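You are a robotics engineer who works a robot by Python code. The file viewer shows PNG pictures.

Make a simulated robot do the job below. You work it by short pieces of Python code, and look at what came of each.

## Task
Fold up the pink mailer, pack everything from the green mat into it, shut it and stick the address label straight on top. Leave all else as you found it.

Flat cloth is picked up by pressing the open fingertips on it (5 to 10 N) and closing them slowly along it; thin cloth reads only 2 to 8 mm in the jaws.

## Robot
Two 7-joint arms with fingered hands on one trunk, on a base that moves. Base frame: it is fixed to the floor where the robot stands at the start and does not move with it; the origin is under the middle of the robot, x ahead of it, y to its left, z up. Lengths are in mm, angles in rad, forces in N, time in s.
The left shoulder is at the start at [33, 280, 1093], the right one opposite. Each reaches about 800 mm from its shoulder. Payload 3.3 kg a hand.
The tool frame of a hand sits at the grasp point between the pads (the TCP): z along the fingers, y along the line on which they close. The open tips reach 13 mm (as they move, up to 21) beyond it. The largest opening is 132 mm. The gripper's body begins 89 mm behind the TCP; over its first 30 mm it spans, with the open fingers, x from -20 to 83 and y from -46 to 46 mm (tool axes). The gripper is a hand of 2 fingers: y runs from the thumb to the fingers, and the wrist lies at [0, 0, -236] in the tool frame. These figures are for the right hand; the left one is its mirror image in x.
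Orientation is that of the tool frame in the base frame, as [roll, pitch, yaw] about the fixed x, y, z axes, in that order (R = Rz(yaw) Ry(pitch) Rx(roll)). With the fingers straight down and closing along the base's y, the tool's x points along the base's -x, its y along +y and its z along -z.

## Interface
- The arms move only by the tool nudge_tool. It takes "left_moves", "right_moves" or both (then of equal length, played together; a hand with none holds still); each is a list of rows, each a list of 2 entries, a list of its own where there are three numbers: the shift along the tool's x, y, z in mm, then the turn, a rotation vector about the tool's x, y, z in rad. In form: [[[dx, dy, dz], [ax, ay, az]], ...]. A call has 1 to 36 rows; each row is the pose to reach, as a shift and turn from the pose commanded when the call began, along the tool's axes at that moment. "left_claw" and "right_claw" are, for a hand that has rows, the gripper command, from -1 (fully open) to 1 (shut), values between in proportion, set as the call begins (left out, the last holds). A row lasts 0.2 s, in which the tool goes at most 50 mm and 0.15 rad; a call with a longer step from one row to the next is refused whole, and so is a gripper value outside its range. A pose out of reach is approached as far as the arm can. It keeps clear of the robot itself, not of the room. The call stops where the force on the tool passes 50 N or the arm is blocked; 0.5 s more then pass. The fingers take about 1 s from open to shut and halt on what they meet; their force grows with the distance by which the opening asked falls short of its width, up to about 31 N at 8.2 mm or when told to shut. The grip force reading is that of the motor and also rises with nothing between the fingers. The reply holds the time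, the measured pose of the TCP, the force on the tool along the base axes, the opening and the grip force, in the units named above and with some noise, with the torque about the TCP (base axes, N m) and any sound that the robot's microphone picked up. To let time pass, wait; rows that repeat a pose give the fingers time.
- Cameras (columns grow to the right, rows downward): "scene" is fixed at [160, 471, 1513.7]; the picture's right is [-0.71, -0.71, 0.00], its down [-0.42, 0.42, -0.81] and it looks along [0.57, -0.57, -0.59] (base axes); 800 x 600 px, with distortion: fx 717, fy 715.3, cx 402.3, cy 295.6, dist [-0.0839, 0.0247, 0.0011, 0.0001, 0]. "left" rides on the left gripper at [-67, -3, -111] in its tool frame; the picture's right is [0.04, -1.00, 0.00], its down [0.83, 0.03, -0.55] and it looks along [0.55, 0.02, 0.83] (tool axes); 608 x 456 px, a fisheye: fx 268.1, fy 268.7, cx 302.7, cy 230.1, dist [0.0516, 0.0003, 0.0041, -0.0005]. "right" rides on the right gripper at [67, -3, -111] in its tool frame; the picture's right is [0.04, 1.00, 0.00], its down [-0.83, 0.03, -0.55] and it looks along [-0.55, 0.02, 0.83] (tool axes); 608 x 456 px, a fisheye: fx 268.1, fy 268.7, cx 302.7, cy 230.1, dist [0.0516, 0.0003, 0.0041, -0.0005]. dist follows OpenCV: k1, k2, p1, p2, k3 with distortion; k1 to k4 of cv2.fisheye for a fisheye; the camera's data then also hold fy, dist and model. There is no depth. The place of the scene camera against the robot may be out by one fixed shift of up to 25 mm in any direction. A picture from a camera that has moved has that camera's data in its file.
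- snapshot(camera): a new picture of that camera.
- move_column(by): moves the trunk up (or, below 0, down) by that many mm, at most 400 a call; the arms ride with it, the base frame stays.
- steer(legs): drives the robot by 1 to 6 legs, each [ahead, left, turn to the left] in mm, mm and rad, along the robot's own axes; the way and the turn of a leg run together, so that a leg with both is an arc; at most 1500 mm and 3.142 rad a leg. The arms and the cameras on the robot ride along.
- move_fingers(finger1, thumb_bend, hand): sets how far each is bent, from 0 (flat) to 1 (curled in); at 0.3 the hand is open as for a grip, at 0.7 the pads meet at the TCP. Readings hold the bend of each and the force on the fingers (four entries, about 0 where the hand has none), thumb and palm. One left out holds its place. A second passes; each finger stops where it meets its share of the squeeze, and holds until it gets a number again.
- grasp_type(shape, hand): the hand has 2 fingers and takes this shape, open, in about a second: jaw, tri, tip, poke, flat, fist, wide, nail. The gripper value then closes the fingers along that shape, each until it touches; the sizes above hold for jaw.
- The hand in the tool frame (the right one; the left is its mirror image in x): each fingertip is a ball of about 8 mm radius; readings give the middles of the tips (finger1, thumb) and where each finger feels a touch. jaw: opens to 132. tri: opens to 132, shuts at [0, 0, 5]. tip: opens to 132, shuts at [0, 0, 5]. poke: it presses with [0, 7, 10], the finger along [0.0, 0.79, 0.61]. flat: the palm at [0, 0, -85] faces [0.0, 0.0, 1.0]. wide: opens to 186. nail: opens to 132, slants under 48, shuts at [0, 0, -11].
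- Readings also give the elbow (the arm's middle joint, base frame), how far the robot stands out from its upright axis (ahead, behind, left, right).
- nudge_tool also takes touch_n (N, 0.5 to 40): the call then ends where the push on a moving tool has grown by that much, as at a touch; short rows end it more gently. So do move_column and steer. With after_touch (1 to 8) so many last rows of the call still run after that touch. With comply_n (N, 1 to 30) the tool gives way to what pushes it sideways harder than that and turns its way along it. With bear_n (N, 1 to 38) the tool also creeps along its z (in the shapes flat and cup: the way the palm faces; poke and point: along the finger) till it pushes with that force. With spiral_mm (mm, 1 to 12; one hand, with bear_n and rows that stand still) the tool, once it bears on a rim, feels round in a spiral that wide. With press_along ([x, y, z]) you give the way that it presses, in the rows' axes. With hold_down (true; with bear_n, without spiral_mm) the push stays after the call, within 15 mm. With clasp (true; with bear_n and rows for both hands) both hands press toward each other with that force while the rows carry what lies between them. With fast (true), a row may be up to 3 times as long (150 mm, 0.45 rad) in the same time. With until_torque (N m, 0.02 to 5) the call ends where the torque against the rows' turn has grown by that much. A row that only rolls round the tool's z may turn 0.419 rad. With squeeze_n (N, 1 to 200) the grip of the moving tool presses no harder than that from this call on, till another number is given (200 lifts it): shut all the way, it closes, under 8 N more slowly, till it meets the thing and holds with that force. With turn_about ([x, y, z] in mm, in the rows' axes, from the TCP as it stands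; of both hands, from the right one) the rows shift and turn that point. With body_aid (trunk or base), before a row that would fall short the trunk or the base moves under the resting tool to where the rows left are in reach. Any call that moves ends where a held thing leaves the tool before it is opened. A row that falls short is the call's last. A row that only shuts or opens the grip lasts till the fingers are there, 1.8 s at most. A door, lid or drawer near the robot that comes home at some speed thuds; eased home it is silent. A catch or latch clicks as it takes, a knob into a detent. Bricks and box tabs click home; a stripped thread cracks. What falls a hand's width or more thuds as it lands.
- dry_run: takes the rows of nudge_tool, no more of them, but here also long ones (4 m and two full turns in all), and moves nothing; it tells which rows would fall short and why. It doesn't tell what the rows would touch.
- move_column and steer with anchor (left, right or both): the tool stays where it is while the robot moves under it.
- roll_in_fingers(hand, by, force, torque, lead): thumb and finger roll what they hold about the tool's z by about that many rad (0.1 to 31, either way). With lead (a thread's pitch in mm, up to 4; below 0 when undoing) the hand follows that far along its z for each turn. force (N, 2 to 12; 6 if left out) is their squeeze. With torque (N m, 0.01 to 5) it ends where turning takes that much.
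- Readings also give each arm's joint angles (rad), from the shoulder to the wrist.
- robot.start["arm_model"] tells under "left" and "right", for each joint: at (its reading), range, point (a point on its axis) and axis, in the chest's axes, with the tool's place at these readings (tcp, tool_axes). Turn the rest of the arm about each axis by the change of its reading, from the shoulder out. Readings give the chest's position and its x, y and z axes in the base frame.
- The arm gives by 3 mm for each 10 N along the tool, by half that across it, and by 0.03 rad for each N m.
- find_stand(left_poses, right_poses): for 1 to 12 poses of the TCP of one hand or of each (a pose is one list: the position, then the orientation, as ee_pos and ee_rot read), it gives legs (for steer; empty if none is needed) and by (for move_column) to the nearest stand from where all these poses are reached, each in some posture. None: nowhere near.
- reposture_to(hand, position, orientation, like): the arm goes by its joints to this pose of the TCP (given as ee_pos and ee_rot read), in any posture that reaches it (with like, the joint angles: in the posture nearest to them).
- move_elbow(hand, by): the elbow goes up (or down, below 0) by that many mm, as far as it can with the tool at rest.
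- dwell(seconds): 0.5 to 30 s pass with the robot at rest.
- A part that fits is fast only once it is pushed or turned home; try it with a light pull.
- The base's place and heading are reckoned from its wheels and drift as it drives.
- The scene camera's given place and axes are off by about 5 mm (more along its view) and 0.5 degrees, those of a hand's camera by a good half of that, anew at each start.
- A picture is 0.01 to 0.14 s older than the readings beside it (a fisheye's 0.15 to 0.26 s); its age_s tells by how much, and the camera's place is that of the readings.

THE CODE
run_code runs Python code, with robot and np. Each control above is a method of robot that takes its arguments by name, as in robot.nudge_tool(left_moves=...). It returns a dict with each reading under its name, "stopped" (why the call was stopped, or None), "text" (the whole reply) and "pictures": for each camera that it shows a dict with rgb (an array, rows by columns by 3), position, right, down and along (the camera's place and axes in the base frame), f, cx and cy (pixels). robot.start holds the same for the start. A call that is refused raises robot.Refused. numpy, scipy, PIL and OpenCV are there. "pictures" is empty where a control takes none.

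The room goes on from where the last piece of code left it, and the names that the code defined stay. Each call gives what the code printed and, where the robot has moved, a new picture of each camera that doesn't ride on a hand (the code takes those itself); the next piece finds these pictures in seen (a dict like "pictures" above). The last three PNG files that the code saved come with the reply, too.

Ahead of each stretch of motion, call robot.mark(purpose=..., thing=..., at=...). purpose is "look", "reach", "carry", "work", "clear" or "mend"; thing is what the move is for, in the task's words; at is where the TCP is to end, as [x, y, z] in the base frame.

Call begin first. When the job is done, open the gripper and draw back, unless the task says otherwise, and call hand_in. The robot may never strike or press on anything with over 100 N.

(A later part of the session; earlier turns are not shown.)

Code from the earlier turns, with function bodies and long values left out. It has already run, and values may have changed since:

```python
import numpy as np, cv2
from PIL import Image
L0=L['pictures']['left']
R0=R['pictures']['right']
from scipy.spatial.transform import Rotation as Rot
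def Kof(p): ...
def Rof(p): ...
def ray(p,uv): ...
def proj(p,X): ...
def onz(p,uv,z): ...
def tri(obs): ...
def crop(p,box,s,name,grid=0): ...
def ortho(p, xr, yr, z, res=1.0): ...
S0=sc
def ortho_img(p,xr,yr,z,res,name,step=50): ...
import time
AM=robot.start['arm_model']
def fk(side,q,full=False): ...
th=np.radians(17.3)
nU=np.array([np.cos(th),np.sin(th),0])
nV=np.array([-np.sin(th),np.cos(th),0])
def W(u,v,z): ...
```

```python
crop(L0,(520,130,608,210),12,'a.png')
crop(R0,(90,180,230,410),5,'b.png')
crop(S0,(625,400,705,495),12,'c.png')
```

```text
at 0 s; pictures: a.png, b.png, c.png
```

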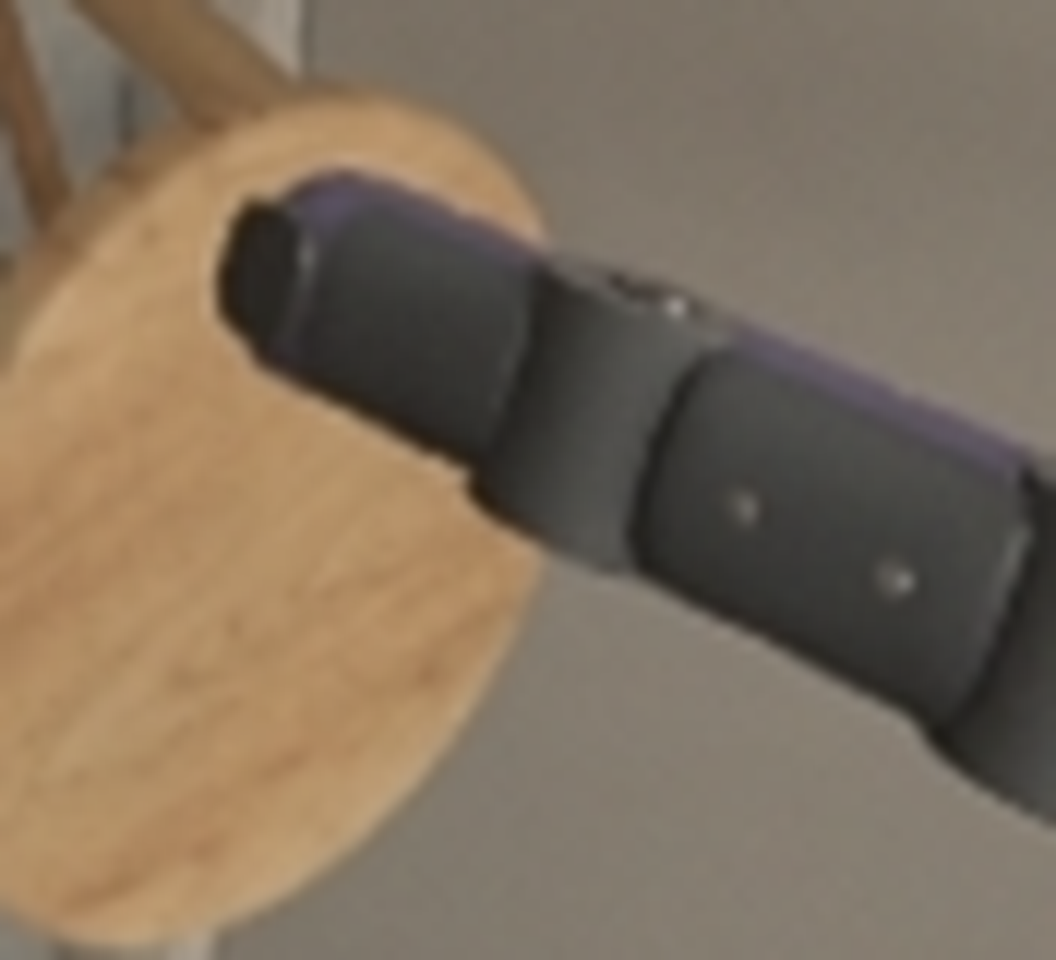

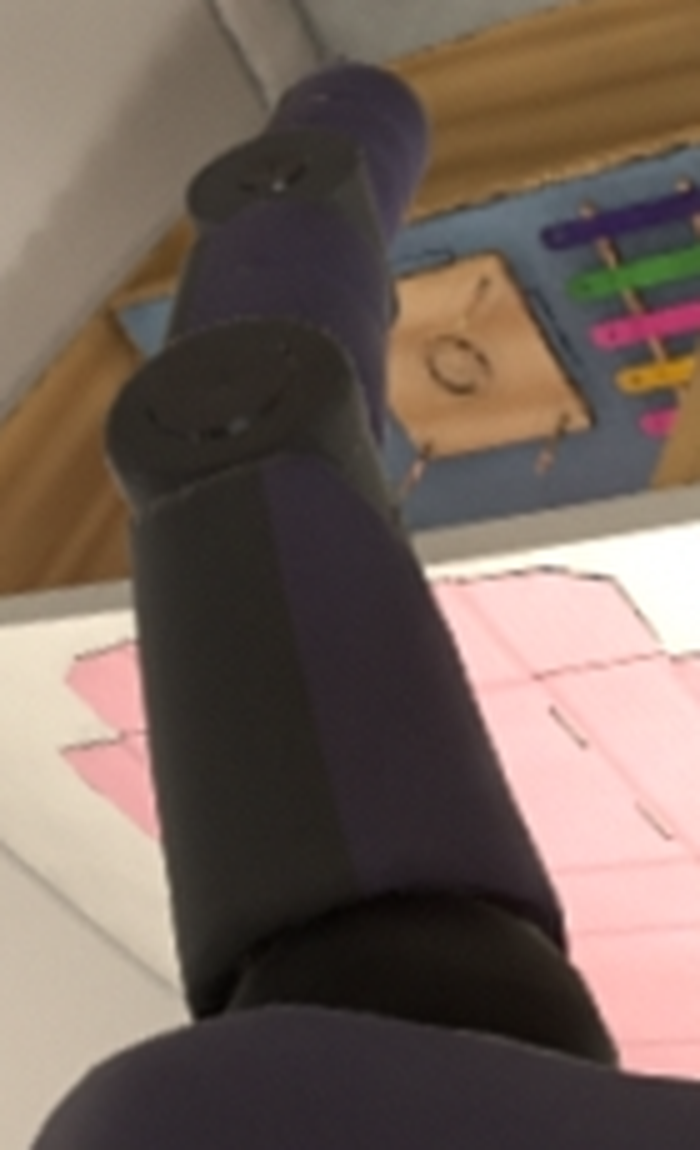

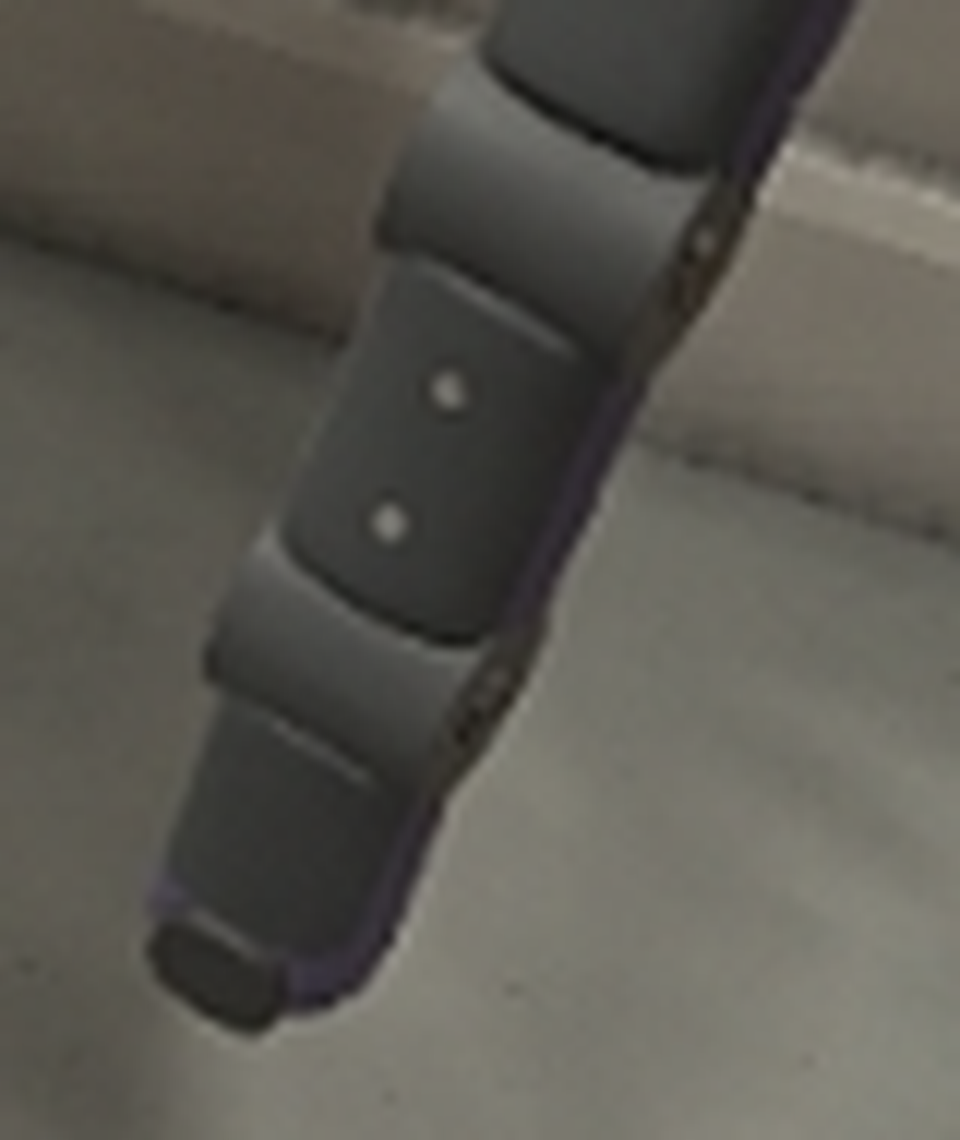

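```python
def fitline(P):
    c=P.mean(0); _,_,Vt=np.linalg.svd(P[:,:2]-c[:2]); n=Vt[1]*np.sign(Vt[1][0]); return np.degrees(np.arctan2(n[1],n[0])), n@c[:2]
eR=np.array([(107,619),(230,604),(350,587),(560,548),(800,496),(1000,447),(1210,394)])/2
P=onz(R0,eR,795); print(P,fitline(P))
eL=np.array([(2,369),(120,236),(270,122),(400,42),(470,8)])/2
P=onz(L0,eL,795); print(P,fitline(P))
P=onz(S0,[(664,170),(600,302),(540,423),(445,598)],795); print(P,fitline(P))
P=onz(R0,np.array([(533,315),(802,253),(1025,220)])/2,0); print(P,fitline(P))
crop(L0,(330,200,470,300),8,'a.png')
```

```text
[[  784.5 -1002.4   795. ]
 [  694.3  -710.2   795. ]
 [  638.3  -528.3   795. ]
 [  566.1  -307.    795. ]
 [  500.3  -100.9   795. ]
 [  440.8    91.7   795. ]
 [  354.    401.2   795. ]] (np.float64(17.218336783103076), np.float64(451.6936837506773))
[[246.8 740.4 795. ]
 [345.9 437.7 795. ]
 [400.3 246.  795. ]
 [436.5 132.4 795. ]
 [452.4  80.4 795. ]] (np.float64(17.215712442822856), np.float64(456.4147213304213))
[[ 776.5 -994.   795. ]
 [ 605.5 -449.8  795. ]
 [ 511.4 -149.6  795. ]
 [ 428.2  136.1  795. ]] (np.float64(17.188968497410986), np.float64(446.8078902738009))
[[ 614.6 -426.     0. ]
 [ 435.2  158.5    0. ]
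 [ 258.1  736.9    0. ]] (np.float64(17.038897121773612), np.float64(462.6795766149633))
at 0 s; pictures: a.png
```

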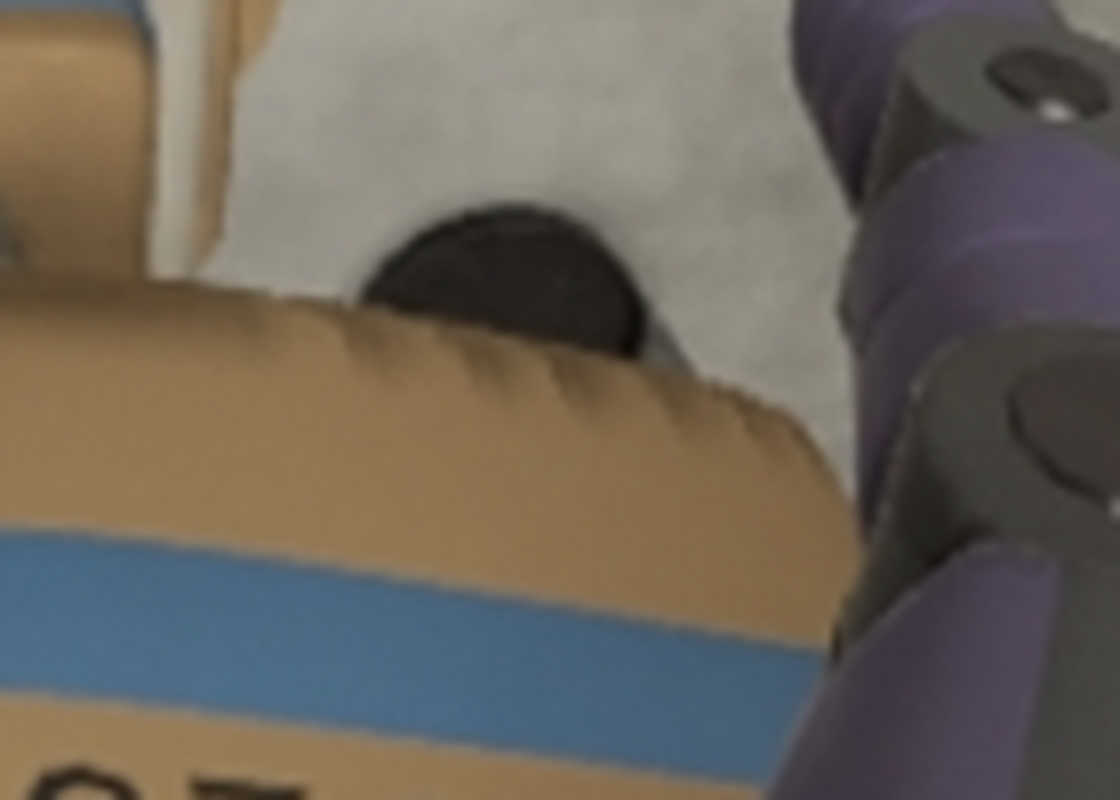

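```python
th=np.radians(17.2); RT=Rot.from_euler('z',th).as_matrix()   # table frame -> base
def B(p): return np.array(p,float)@RT.T
def T(p): return np.array(p,float)@RT
def unit(v): v=np.array(v,float); return v/np.linalg.norm(v)
def ori(z,y):
    z=unit(z); y=np.array(y,float); y=unit(y-z*(y@z)); return np.stack([np.cross(y,z),y,z],1)
ST=dict(robot.start)
def upd(r):
    for k,v in r.items():
        if k not in('pictures',): ST[k]=v
    return r
def pose(side,r=None):
    r=r or ST
    return T(r[side+'_ee_pos']), RT.T@Rot.from_euler('xyz',r[side+'_ee_rot']).as_matrix()
def chest(r=None):
    r=r or ST
    return T(r['chest position']), RT.T@np.array(r['chest axes']).T
def ik(side,P,A,q0,ch,iters=80,wmid=0.02):
    cp,cR=ch; Pt=cR.T@(P-cp); At=cR.T@A; rg=np.array(AM[side]['range']); lo,hi=rg[:,0]+0.02,rg[:,1]-0.02
    q=np.clip(np.array(q0,float),lo,hi)
    for it in range(iters):
        p,a,pts,axs=fk(side,q,True)
        e=np.r_[(Pt-p)/300,Rot.from_matrix(At@a.T).as_rotvec()]
        if np.linalg.norm(e)<2e-4: break
        J=np.vstack([np.cross(axs,p-pts).T/300,axs.T]); free=np.ones(7,bool)
        for _ in range(3):
            Jf=J*free; dq=Jf.T@np.linalg.solve(Jf@Jf.T+1e-3*np.eye(6),e)
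            bad=((q+dq<lo)&(q<=lo+1e-6))|((q+dq>hi)&(q>=hi-1e-6))
            if not bad.any(): break
            free&=~bad
        m=np.abs(dq).max()
        if m>0.3: dq*=0.3/m
        q=np.clip(q+dq,lo,hi)
    p,a,pts,axs=fk(side,q,True)
    err=np.linalg.norm(Pt-p)+300*np.linalg.norm(Rot.from_matrix(At@a.T).as_rotvec())
    return q,err,pts@cR.T+cp
def iks(side,P,A,ch,n=30,seed=0):
    rng=np.random.default_rng(seed); rg=np.array(AM[side]['range']); out=[]
    for i in range(n):
        q,err,pts=ik(side,np.array(P,float),A,rng.uniform(rg[:,0],rg[:,1]),ch)
        if err<1: out.append((np.min(np.minimum(q-rg[:,0],rg[:,1]-q)),q,pts))
    out.sort(key=lambda o:-o[0]); return out
cp0,cR0=np.array(robot.start['chest position']),np.array(robot.start['chest axes']).T
def chest_at(u,v,dz=0): return np.array([u+19,v,cp0[2]+dz]),cR0
ch=chest_at(178,-445)
for s,P,A in [('right',(600,-771,810),ori((0,0,-1),(0,1,0))),('right',(550,-625,810),ori((0,0,-1),(0,1,0))),('left',(550,-560,810),ori((0,-.4,-1),(1,0,0))),('left',(550,-380,810),ori((0,-.4,-1),(0,1,0)))]:
    o=iks(s,P,A,ch); print(s,P,len(o))
    for m,q,pts in o[:12]: print('   ',round(m,2),np.round(q,2).tolist(),'elbow',pts[3])
```

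```text
right (600, -771, 810) 10
    0.05 [-1.1, 2.46, 0.99, 1.69, -1.21, 0.27, 0.97] elbow [ 442.1 -887.8 1174. ]
    0.03 [2.23, -0.27, 2.53, 1.77, 0.71, 0.43, 1.74] elbow [ 462.6 -662.5 1234.9]
    0.02 [-0.97, 2.55, 0.73, 1.73, -1.0, 0.35, 1.05] elbow [ 440.8 -871.3 1204.1]
    0.02 [-0.97, 2.55, 0.73, 1.73, -1.0, 0.35, 1.05] elbow [ 440.8 -871.3 1204.1]
    0.02 [2.23, 0.54, -2.55, 1.75, -0.86, 0.39, 1.1] elbow [ 440.4 -858.9 1219.7]
    0.02 [1.85, 0.73, -1.83, 1.64, -1.45, 0.15, 0.9] elbow [ 444.5 -898.3 1136.5]
    0.02 [2.24, -0.26, 2.55, 1.77, 0.7, 0.43, 1.73] elbow [ 462.2 -664.5 1236.5]
    0.02 [-0.97, 2.55, 0.73, 1.73, -1.0, 0.35, 1.05] elbow [ 440.8 -871.3 1204.1]
    0.02 [-1.13, 2.45, 1.04, 1.69, -1.25, 0.25, 0.96] elbow [ 442.5 -890.1 1168.2]
    0.02 [-0.97, 2.55, 0.73, 1.73, -1.0, 0.35, 1.05] elbow [ 440.8 -871.3 1204.1]
right (550, -625, 810) 2
    0.03 [2.32, 0.12, -2.54, 1.97, -0.57, 0.35, 1.68] elbow [ 454.  -743.5 1259.4]
    0.03 [1.81, 0.42, -1.73, 1.88, -1.44, 0.13, 1.46] elbow [ 487.8 -815.6 1139. ]
left (550, -560, 810) 8
    0.11 [2.01, -0.3, -2.16, 1.39, -0.53, 0.38, -2.81] elbow [ 472.1 -270.5 1179.3]
    0.08 [1.55, -0.23, -1.41, 1.16, -1.33, -0.08, 2.93] elbow [ 490.1 -257.  1073.4]
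    0.06 [1.56, -0.23, -1.44, 1.17, -1.31, -0.05, 2.94] elbow [ 490.5 -256.4 1076.7]
    0.02 [1.45, -0.26, -1.25, 1.11, -1.44, -0.23, 2.84] elbow [ 485.8 -262.8 1053.1]
    0.02 [1.89, -0.24, -1.96, 1.34, -0.79, 0.3, -2.98] elbow [ 483.9 -259.1 1152. ]
    0.02 [1.89, -0.24, -1.96, 1.34, -0.79, 0.3, -2.98] elbow [ 483.9 -259.1 1152. ]
    0.02 [1.89, -0.24, -1.96, 1.34, -0.79, 0.3, -2.98] elbow [ 483.9 -259.1 1152. ]
    0.02 [1.45, -0.26, -1.24, 1.1, -1.45, -0.23, 2.84] elbow [ 485.7 -262.9 1052.8]
left (550, -380, 810) 4
    0.28 [1.64, 0.41, -1.58, 1.85, -1.19, 0.05, -1.69] elbow [ 492.4  -73.8 1095.7]
    0.12 [1.52, 0.4, -1.4, 1.82, -1.34, -0.01, -1.73] elbow [ 492.   -76.6 1067.5]
    0.09 [1.5, 0.39, -1.36, 1.82, -1.38, -0.02, -1.74] elbow [ 491.8  -77.7 1062. ]
    0.02 [1.45, 0.38, -1.28, 1.81, -1.45, -0.05, -1.76] elbow [ 491.   -80.9 1049.4]
at 0 s; pictures: none, as the robot has not moved
```

```python
tests=[('right',(600,-771,810),ori((0,0,-1),(0,1,0))),('right',(550,-625,810),ori((0,0,-1),(0,1,0))),('right',(550,-625,810),ori((0.3,0.2,-1),(0,1,0))),
('right',(550,-860,810),ori((0,0,-1),(0,1,0))),('right',(550,-700,860),ori((0,1,-1),(0,1,1))),('right',(800,-750,810),ori((0.7,0,-1),(0,1,0))),
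('left',(550,-560,810),ori((0,-.4,-1),(0,1,0))),('left',(550,-380,810),ori((0,-.4,-1),(0,1,0))),('left',(550,-380,810),ori((0,0,-1),(0,1,0))),('left',(550,-500,860),ori((0,-1,-1),(0,1,-1))),('left',(680,-10,810),ori((0.2,0,-1),(0,1,0)))]
t0=time.time()
for dz in (0,100,200,280):
    ch=chest_at(178,-445,dz); print('dz',dz)
    for s,P,A in tests:
        o=iks(s,P,A,ch,n=24)
        print('   ',s,P,len(o), *( [round(o[0][0],2),np.round(o[0][1],2).tolist(),o[0][2][3]] if o else []))
print(time.time()-t0)
```

```text
dz 0
    right (600, -771, 810) 5 0.05 [-1.1, 2.46, 0.99, 1.69, -1.21, 0.27, 0.97] [ 442.1 -887.8 1174. ]
    right (550, -625, 810) 1 0.03 [2.32, 0.12, -2.54, 1.97, -0.57, 0.35, 1.68] [ 454.  -743.5 1259.4]
    right (550, -625, 810) 6 0.04 [2.32, 0.36, -2.53, 2.29, -0.52, -0.2, 1.63] [ 444.4 -810.9 1251. ]
    right (550, -860, 810) 7 0.32 [-0.83, 2.24, 0.61, 1.86, -1.08, 0.27, 0.83] [ 379.7 -941.2 1196.8]
    right (550, -700, 860) 9 0.39 [-0.76, 2.17, 0.36, 1.9, -0.24, 0.71, 1.07] [ 357.7 -958.9 1190.9]
    right (800, -750, 810) 7 0.52 [0.84, 0.12, 0.14, 1.32, -0.91, -1.45, -0.83] [ 435.1 -762.6  906.2]
    left (550, -560, 810) 4 0.18 [1.76, -0.22, -1.77, 1.28, -1.0, 0.19, -1.56] [ 490.2 -254.  1123.7]
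    left (550, -380, 810) 4 0.28 [1.64, 0.41, -1.58, 1.85, -1.19, 0.05, -1.69] [ 492.4  -73.8 1095.7]
    left (550, -380, 810) 2 0.02 [1.79, 0.02, -1.7, 1.57, -1.45, 0.16, -1.59] [ 502.4 -184.6 1136.1]
    left (550, -500, 860) 6 0.69 [1.69, 0.34, -1.73, 1.82, -0.64, 0.08, -1.62] [ 497.   -91.  1106.3]
    left (680, -10, 810) 7 0.17 [1.81, 0.85, -1.84, 1.27, -1.3, 0.07, -2.71] [ 425.    37.  1124.3]
dz 100
    right (600, -771, 810) 3 0.03 [1.94, -0.25, 2.53, 1.64, 0.68, 0.24, 1.79] [ 493.6 -667.4 1258.1]
    right (550, -625, 810) 1 0.02 [2.0, 0.11, -2.55, 1.84, -0.6, 0.14, 1.62] [ 494.5 -738.9 1274.8]
    right (550, -625, 810) 4 0.09 [0.27, 0.24, -0.65, 2.11, 0.97, -1.91, -1.81] [ 293.6 -776.7  917.1]
    right (550, -860, 810) 9 0.07 [-1.09, 2.35, 0.46, 1.77, -0.74, 0.15, 0.87] [ 418.4 -922.6 1257.5]
    right (550, -700, 860) 8 0.26 [0.93, 1.05, -0.97, 1.64, -1.21, 0.38, 0.49] [ 349.8 -965.1 1100. ]
    right (800, -750, 810) 10 0.66 [1.18, 0.57, -1.25, 1.12, -0.8, -0.56, 0.17] [ 451.1 -858.6 1088.3]
    left (550, -560, 810) 4 0.16 [1.36, -0.25, -1.58, 1.03, -1.12, -0.14, -1.95] [ 478.6 -261.4 1117.5]
    left (550, -380, 810) 5 0.51 [1.49, 0.37, -1.79, 1.72, -0.95, -0.07, -1.85] [ 491.1  -82.6 1147. ]
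    left (550, -380, 810) 2 0.06 [1.5, 0.0, -1.71, 1.41, -1.41, -0.11, -1.73] [ 502.  -189.7 1151.2]
    left (550, -500, 860) 6 0.58 [1.56, 0.28, -1.98, 1.69, -0.38, 0.03, -1.77] [ 499.3 -108.2 1161.3]
    left (680, -10, 810) 8 0.39 [1.71, 0.77, -2.15, 1.23, -0.91, 0.12, -2.62] [ 439.1   23.5 1194.4]
dz 200
    right (600, -771, 810) 9 0.07 [1.0, 0.59, -1.11, 1.13, -1.4, -0.49, 0.37] [ 427.4 -865.  1152.2]
    right (550, -625, 810) 2 0.2 [0.26, -0.02, -0.38, 1.61, 0.24, -1.8, -1.43] [ 296.5 -707.8 1013.4]
    right (550, -625, 810) 5 0.26 [0.53, 0.55, -0.82, 1.77, -1.21, -0.91, 0.49] [ 347.7 -856.9 1070.2]
    right (550, -860, 810) 9 0.22 [0.27, 0.12, 0.27, 1.55, 0.27, -1.79, -2.13] [ 300.2 -766.5 1017.4]
    right (550, -700, 860) 5 0.78 [1.14, 0.97, -1.68, 1.42, -0.68, 0.52, 0.47] [ 377.1 -948.1 1201.4]
    right (800, -750, 810) 12 0.7 [1.1, 0.4, -1.49, 0.74, -0.48, -0.33, 0.09] [ 454.7 -811.1 1152.5]
    left (550, -560, 810) 5 0.05 [0.86, -0.35, -0.86, 0.59, -0.94, -0.77, -2.93] [ 416.3 -284.4 1120.8]
    left (550, -380, 810) 5 0.61 [1.32, 0.29, -1.95, 1.45, -0.72, -0.09, -2.04] [ 482.8 -106.2 1193.7]
    left (550, -380, 810) 6 0.31 [1.38, -0.09, -2.01, 1.18, -1.1, -0.08, -1.84] [ 489.3 -214.  1209.4]
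    left (550, -500, 860) 6 0.46 [0.84, 0.21, -1.15, 1.31, -0.92, -0.2, -2.54] [ 425.9 -127.9 1095.3]
    left (680, -10, 810) 12 0.66 [0.62, 0.28, 0.32, 0.96, -0.63, -1.35, 1.79] [ 383.9  -75.4 1072.4]
dz 280
    right (600, -771, 810) 9 0.62 [0.51, 0.23, -0.02, 0.92, -0.85, -1.29, -0.82] [ 363.  -788.2 1130.3]
    right (550, -625, 810) 5 0.4 [0.3, -0.0, -0.23, 1.26, -0.55, -1.48, -0.8] [ 309.1 -715.7 1097. ]
    right (550, -625, 810) 5 0.9 [0.86, 0.58, -1.63, 1.53, -0.57, -0.63, 0.51] [ 398.  -859.5 1191.4]
    right (550, -860, 810) 9 0.55 [1.19, 0.74, -2.02, 1.14, -0.76, -0.02, 0.48] [ 418.2 -900.6 1261.9]
    right (550, -700, 860) 13 0.31 [1.19, 0.74, -2.26, 1.13, -0.04, 0.69, 0.74] [ 413.5 -903.2 1257.6]
    right (800, -750, 810) 0
    left (550, -560, 810) 0
    left (550, -380, 810) 6 0.42 [1.18, 0.14, -2.14, 1.12, -0.49, 0.04, -2.11] [ 469.7 -144.8 1233.2]
    left (550, -380, 810) 7 0.28 [0.87, -0.12, -1.2, 0.65, -1.09, -0.76, -2.72] [ 428.  -224.6 1184.1]
    left (550, -500, 860) 7 0.48 [1.11, 0.09, -2.08, 1.05, -0.18, 0.21, -2.11] [ 459.9 -162.6 1215.5]
    left (680, -10, 810) 10 0.38 [0.82, 0.14, 0.57, 0.41, 0.32, -0.93, 0.75] [ 426.9 -106.9 1181.3]
54.16993856430054
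at 0 s; pictures: none, as the robot has not moved
```

```python
def show(r=None,sides=('left','right')):
    r=r or ST
    print('t',r['time'],'stopped:',r['stopped'], {k:r[k] for k in r if 'sound' in k or 'heard' in k})
    for s in sides:
        P,A=pose(s,r)
        print(s,'P',P,'z',np.round(A[:,2],2).tolist(),'y',np.round(A[:,1],2).tolist(),'F',T(r[s+'_ft_force']),'w',r[s+'_grip_width'],'gf',r[s+'_grip_force'],'ff',r[s+'_finger forces'])
        print('    q',r[s+'_joint angles'],'elbow',T(r[s+'_elbow']),'tips',r[s+'_fingertips'])
robot.mark(purpose='reach',thing='pink mailer',at=[float(x) for x in B((480,-720,1038))])
r=upd(robot.steer(legs=[[0,0,0.299],[178,-440,0]]))
print(r['text']); show(); print(T([*r['robot x, y, heading'][:2],0]))
```

```text
time: 4.2
left_ee_pos: [569.6, -299.6, 1088.0]
left_ee_rot: [3.141, -0.003, -2.85]
left_ft_force: [-0.6, 0.2, -0.6]
left_torque: [-0.04, -0.03, 0.03]
left_grip_width: 131.9
left_grip_force: 0.0
left_shape: jaw
left_bend: [0.3, 0.3]
left_finger forces: [0.0, 0.1, 0.0, 0.0, 0.1, 0.1]
left_fingertips: [[-0.3, 74.2, 5.9], [0.0, -75.2, 4.4]]
left_joint angles: [2.744, -0.25, -1.799, 1.272, -1.452, 1.173, -1.681]
left_elbow: [399.4, -153.9, 1337.9]
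right_ee_pos: [665.3, -555.5, 1038.4]
right_ee_rot: [3.141, -0.003, -2.85]
right_ft_force: [0.1, 0.5, -0.3]
right_torque: [0.0, -0.02, -0.02]
right_grip_width: 131.7
right_grip_force: 0.0
right_shape: jaw
right_bend: [0.3, 0.3]
right_finger forces: [0.0, 0.1, 0.0, 0.1, 0.0, 0.0]
right_fingertips: [[0.3, 74.0, 5.2], [0.2, -73.5, 4.9]]
right_joint angles: [2.761, 0.637, -2.023, 2.044, -1.461, 0.895, 1.246]
right_elbow: [568.3, -750.7, 1313.5]
trunk travel left (down, up): [-375.0, 386.0]
robot x, y, heading: [299.2, -376.7, 0.294]
stands out: [376.0, 301.0, 341.0, 505.0]
chest position: [313.4, -373.6, 1093.2]
chest axes: [[0.9558, 0.2865, -0.0665], [-0.287, 0.9579, 0.002], [0.0642, 0.0172, 0.9978]]
t 4.2 stopped: None {}
left P [ 455.5 -454.6 1088. ] z [-0.0, 0.0, -1.0] y [0.01, 1.0, 0.0] F [-0.5  0.4 -0.6] w 131.9 gf 0.0 ff [0.0, 0.1, 0.0, 0.0, 0.1, 0.1]
    q [2.744, -0.25, -1.799, 1.272, -1.452, 1.173, -1.681] elbow [ 336.  -265.1 1337.9] tips [[-0.3, 74.2, 5.9], [0.0, -75.2, 4.4]]
right P [ 471.3 -727.4 1038.4] z [-0.0, 0.0, -1.0] y [0.01, 1.0, 0.0] F [ 0.2  0.4 -0.3] w 131.7 gf 0.0 ff [0.0, 0.1, 0.0, 0.1, 0.0, 0.0]
    q [2.761, 0.637, -2.023, 2.044, -1.461, 0.895, 1.246] elbow [ 320.9 -885.2 1313.5] tips [[0.3, 74.0, 5.2], [0.2, -73.5, 4.9]]
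[ 174.4 -448.3    0. ]
at 4 s; pictures: scene
```

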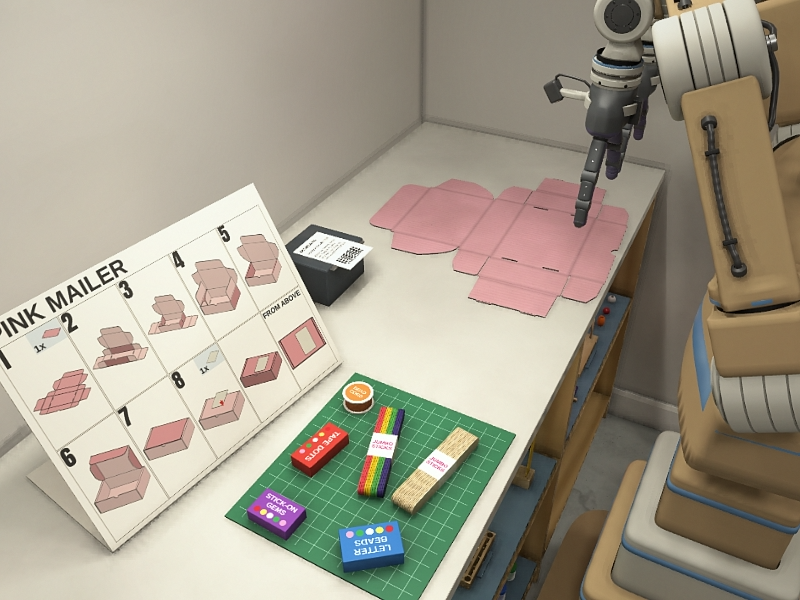

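```python
def toT(p):
    q=dict(p)
    for k in('position','right','down','along'): q[k]=T(p[k])
    return q
def snap(c):
    return toT(robot.snapshot(camera=c)['pictures'][c])
def save(p,name,s=2): Image.fromarray(p['rgb']).resize((int(p['rgb'].shape[1]*s),int(p['rgb'].shape[0]*s)),Image.LANCZOS).save(name)
R1=snap('right'); L1=snap('left'); S1=toT(seen['scene'])
save(R1,'a.png'); save(L1,'b.png')
ortho_img(R1,(420,980),(-1060,-480),797,0.5,'c.png')
```

```text
at 4 s; pictures: a.png, b.png, c.png
```

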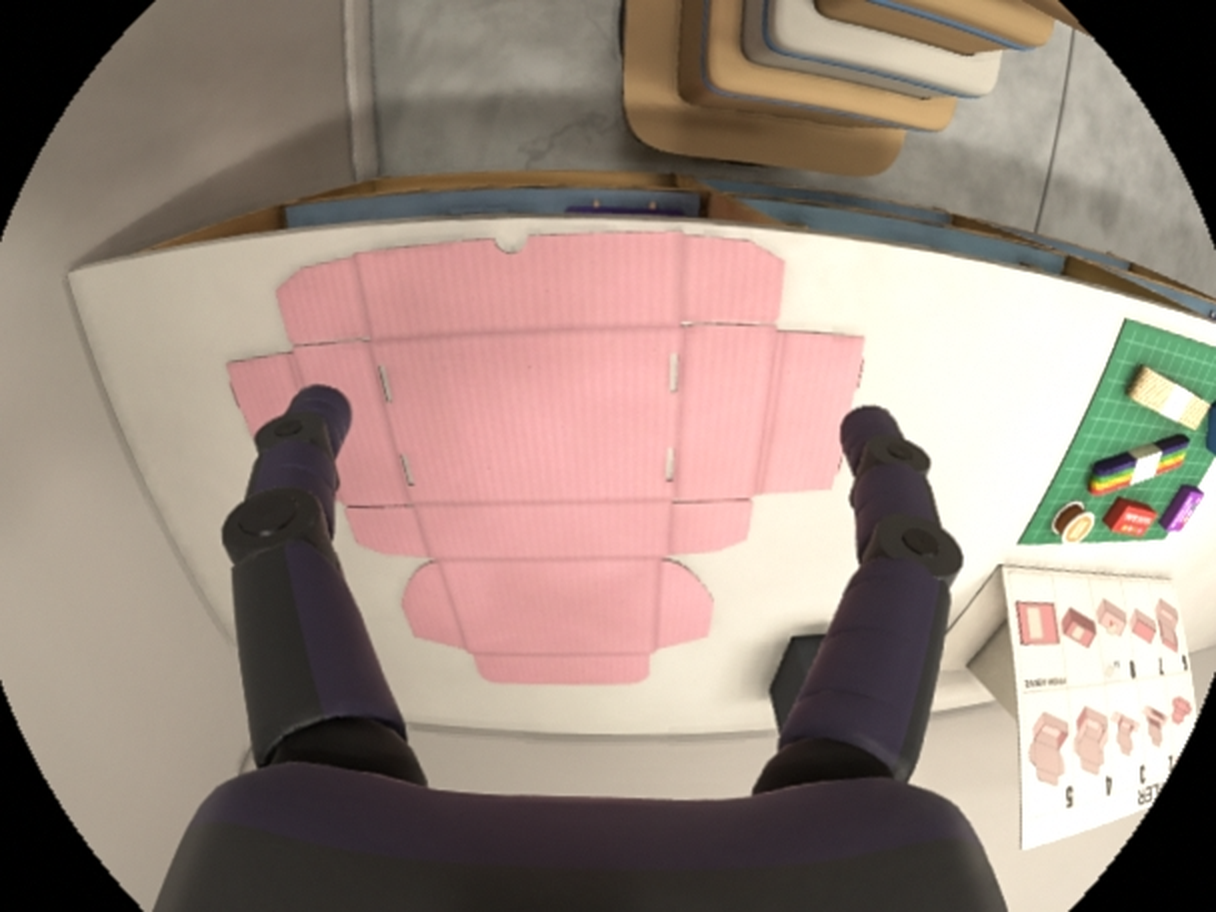

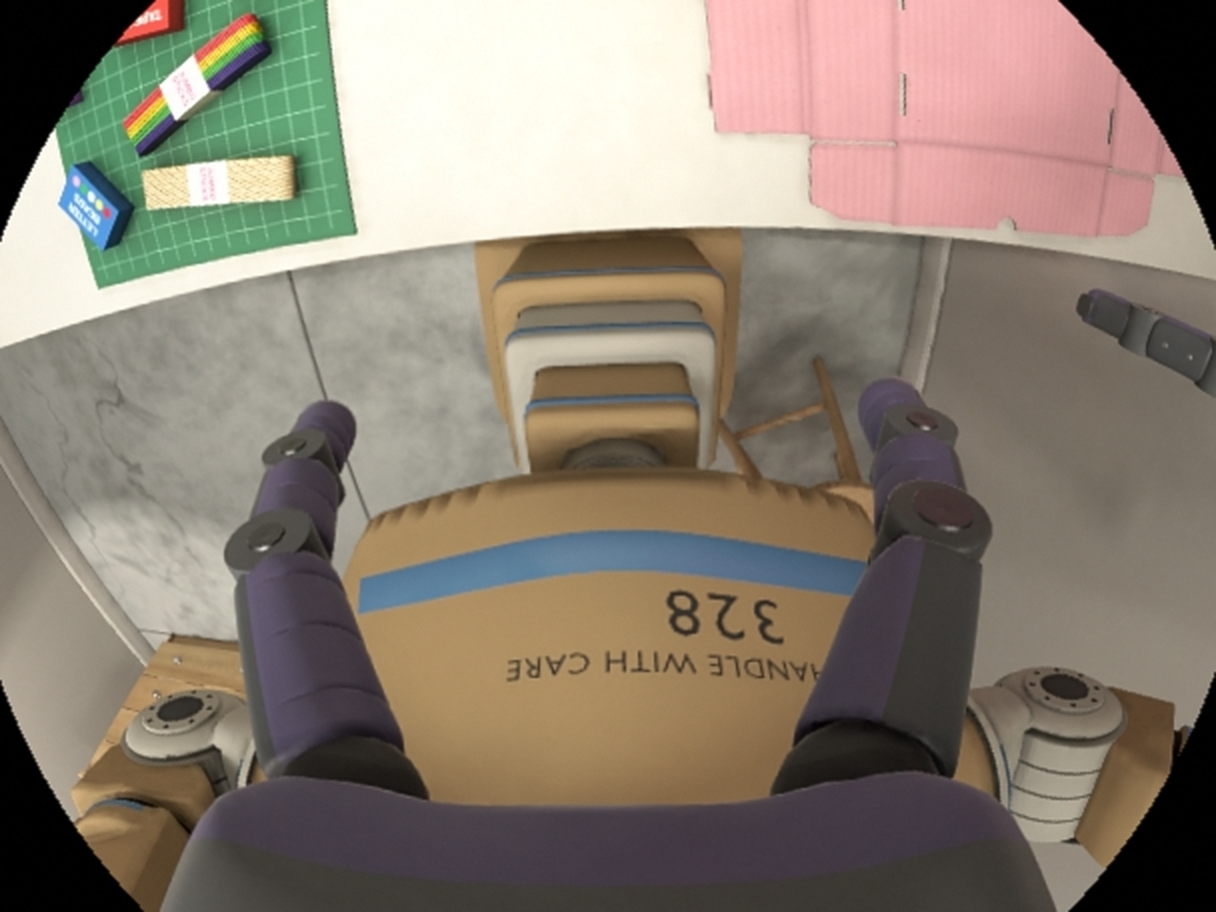

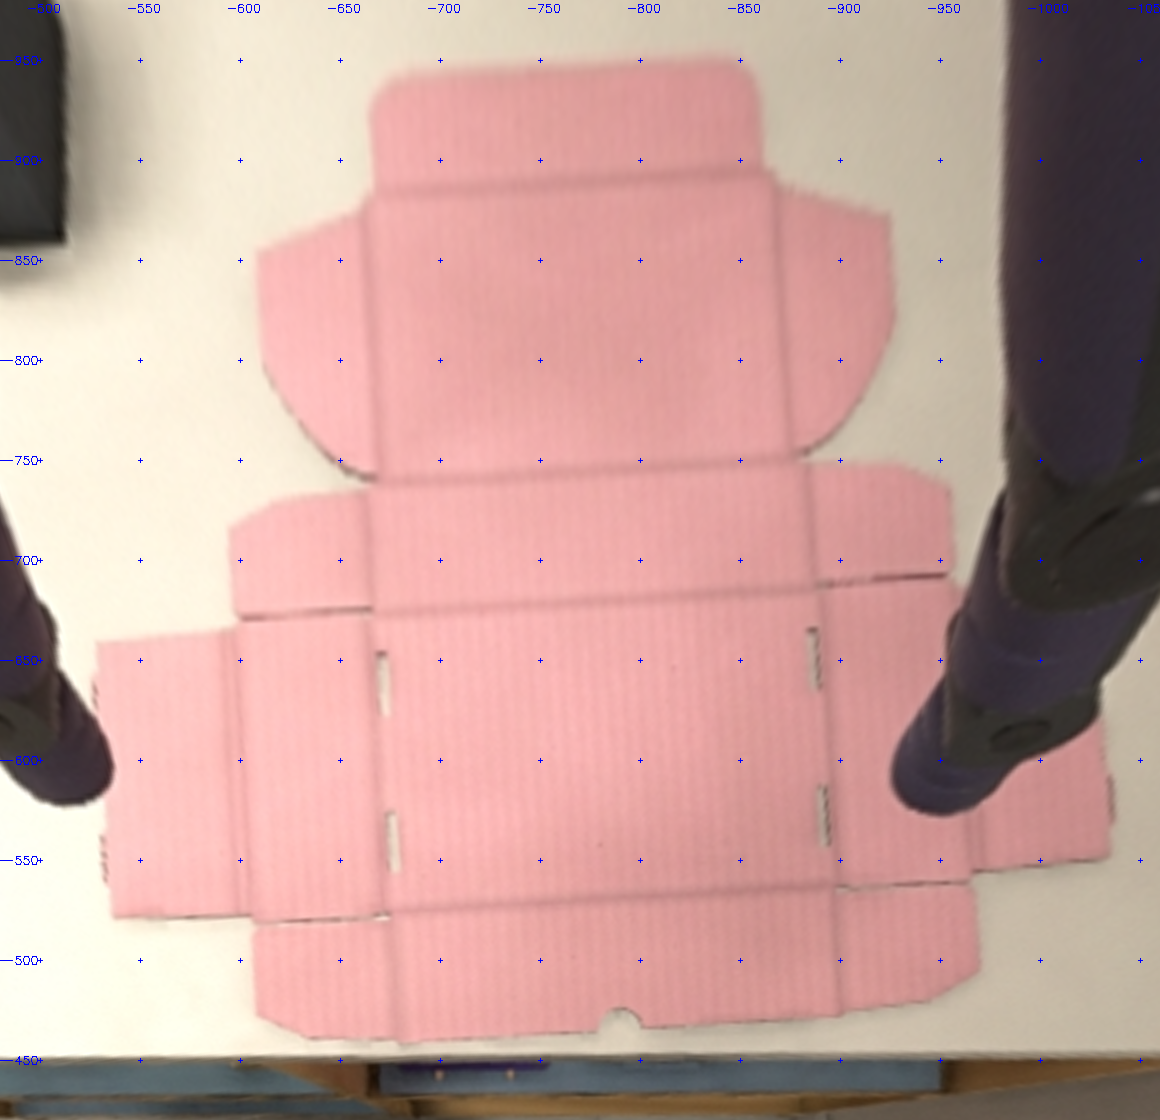

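```python
for n,a,b in [('FL corner',(688,324),(895,144)),('notch',(510,253),(1008,217)),('side corner',(864,338),(716,131)),('mat',(1124,319),(357,234))]:
    print(n,*tri([(R1,np.array(a)/2-.25),(L1,np.array(b)/2-.25)]))
robot.mark(purpose='reach',thing='pink mailer',at=[float(x) for x in B((610,-781,812))])
r=upd(robot.move_column(by=170,anchor='both')); show(); print(r['chest position'],r['chest axes'],r['stands out'])
r=upd(robot.grasp_type(shape='poke',hand='left')); show(sides=['left']); print(r['left_bend'])
L2=snap('left'); R2=snap('right'); save(L2,'a.png'); 
```

```text
FL corner [ 523.9 -671.2  800.5] [3.1, 3.1]
notch [ 479.1 -791.9  795. ] [2.7, 2.7]
side corner [ 524.9 -535.8  795.5] [2.2, 2.2]
mat [ 472.  -263.   794.7] [1.2, 1.2]
t 7.2 stopped: None {}
left P [ 454.5 -454.1 1087.3] z [-0.0, 0.0, -1.0] y [0.01, 1.0, 0.0] F [ 0.1 -0.7  0.3] w 131.9 gf 0.0 ff [0.1, 0.0, 0.1, 0.0, 0.0, 0.1]
    q [2.19, -0.159, -1.691, 1.712, -1.253, 0.56, -1.216] elbow [ 431.3 -244.3 1422.1] tips [[-0.3, 74.2, 5.9], [0.0, -75.2, 4.4]]
right P [ 471.2 -727.5 1037.3] z [-0.0, 0.0, -1.0] y [0.01, 1.0, 0.0] F [-0.2  0.1  0.8] w 131.7 gf 0.1 ff [0.1, 0.0, 0.0, 0.1, 0.1, 0.0]
    q [2.292, 0.712, -2.138, 2.3, -1.173, 0.342, 1.504] elbow [ 379.  -901.1 1407.9] tips [[0.3, 74.0, 5.2], [0.2, -73.5, 4.9]]
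[301.4, -376.2, 1262.9] [[0.9578, 0.2871, -0.0146], [-0.2871, 0.9579, 0.0016], [0.0144, 0.0027, 0.9999]] [375.0, 301.0, 338.0, 526.0]
t 8.8 stopped: None {}
left P [ 454.9 -453.3 1086.5] z [-0.0, 0.0, -1.0] y [0.01, 1.0, 0.0] F [-0.8 -0.2  0.3] w 0.0 gf 0.1 ff [0.1, 0.1, 0.0, 0.1, 0.1, 0.0]
    q [2.192, -0.159, -1.691, 1.71, -1.253, 0.562, -1.216] elbow [ 428.8 -243.9 1425. ] tips [[0.4, 9.7, -30.1], [-0.3, 2.4, 5.4]]
[0.8, 0.89]
at 9 s; pictures: scene, a.png
```

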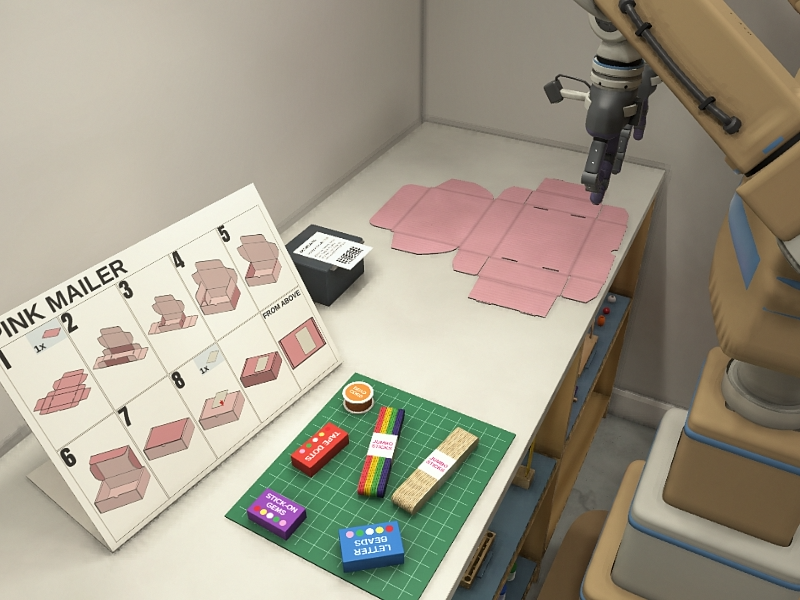

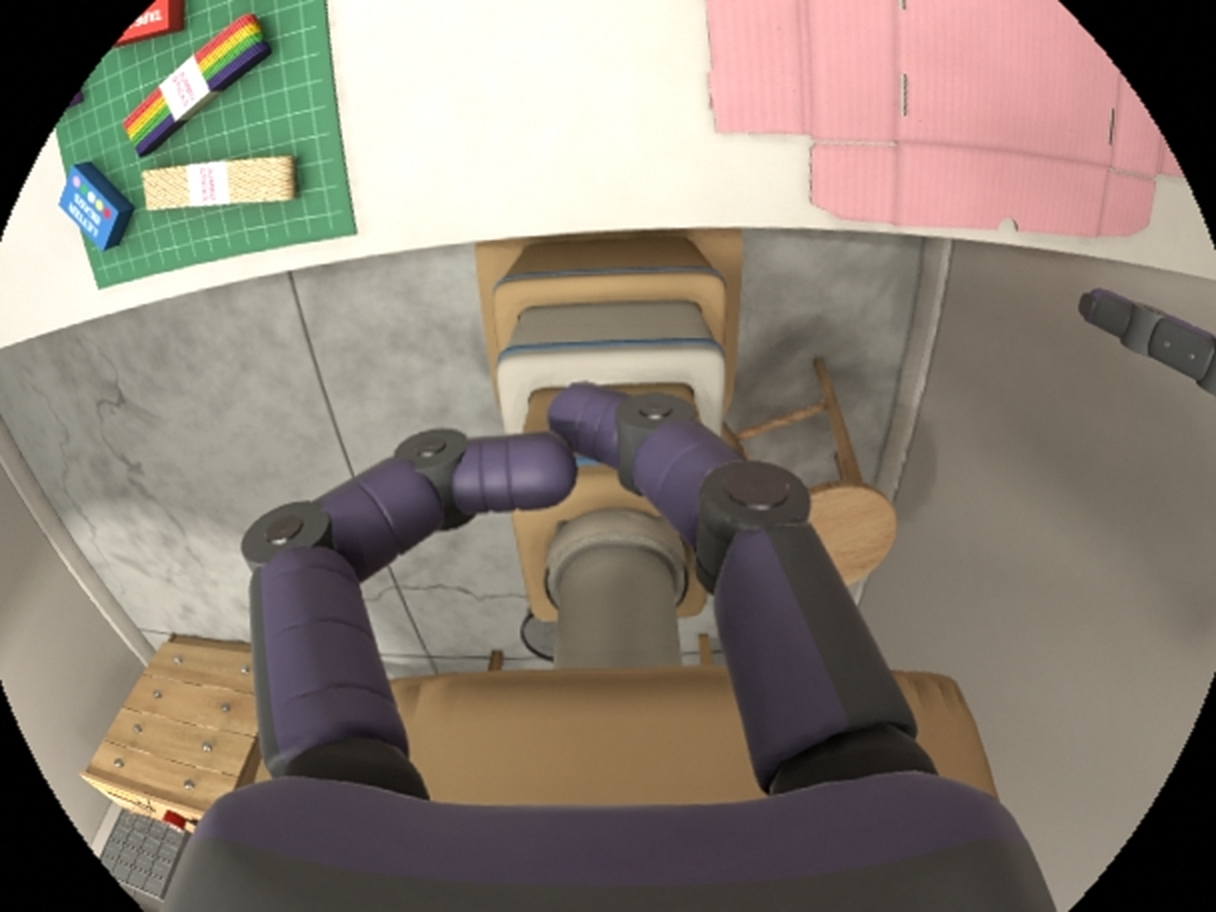

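```python
def toolcam(p,side,r=None):
    P,A=pose(side,r); q=dict(p); q['position']=A.T@(p['position']-P)
    for k in('right','down','along'): q[k]=A.T@p[k]
    return q
def onx(p,uv,x):
    d=ray(p,uv); t=(x-p['position'][0])/d[:,0]; return p['position']+d*t[:,None]
TL=toolcam(L2,'left'); TR=toolcam(R2,'right'); print(TL['position'],TR['position'])
print('poke thumb PIP,DIP',onx(TL,np.array([(757,485),(655,411)])/2,-10.5),'tip',onx(TL,np.array([(581,414)])/2,0))
print('poke f1 PIP,DIP',onx(TL,np.array([(285,530),(430,449)])/2,-10.5),'tip',onx(TL,np.array([(538,471)])/2,0))
print('base',onx(TL,np.array([(345,800),(850,795)])/2,0))
print('jaw f1',onx(TL,np.array([(263,537),(293,447)])/2,-10.5),onx(TL,np.array([(326,430)])/2,0))
print('jaw th',onx(TL,np.array([(942,508),(922,421)])/2,-10.5),onx(TL,np.array([(890,408)])/2,0))
print('R jaw',onx(TR,np.array([(265,520),(288,429),(922,542),(900,451)])/2,10.5),onx(TR,np.array([(321,414),(870,434)])/2,0))
S2=toT(seen['scene']); crop(S2,(530,60,660,220),7,'a.png'); crop(L2,(240,170,380,280),8,'b.png'); save(R2,'c.png')
```

```text
[ -66.9   -3.2 -111.8] [  66.    -3.9 -111.7]
poke thumb PIP,DIP [[-10.5 -27.7 -36.5]
 [-10.5 -11.5  -7.9]] tip [[ 0.   6.3 11.2]]
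poke f1 PIP,DIP [[-10.5  57.9 -46.1]
 [-10.5  36.  -20.3]] tip [[  0.   14.8 -14.4]]
base [[  0.   33.7 -88.7]
 [  0.  -30.9 -88.5]]
jaw f1 [[-10.5  61.8 -48.2]
 [-10.5  71.9 -16.8]] [[ 0.  79.1  9.4]]
jaw th [[-10.5 -60.7 -45.9]
 [-10.5 -72.9 -15.2]] [[  0.  -79.4  10.3]]
R jaw [[ 10.5 -59.8 -50. ]
 [ 10.5 -71.2 -19.9]
 [ 10.5  53.5 -50.1]
 [ 10.5  63.7 -20. ]] [[  0.  -77.8   5.7]
 [  0.   70.9   5.5]]
at 9 s; pictures: a.png, b.png, c.png
```

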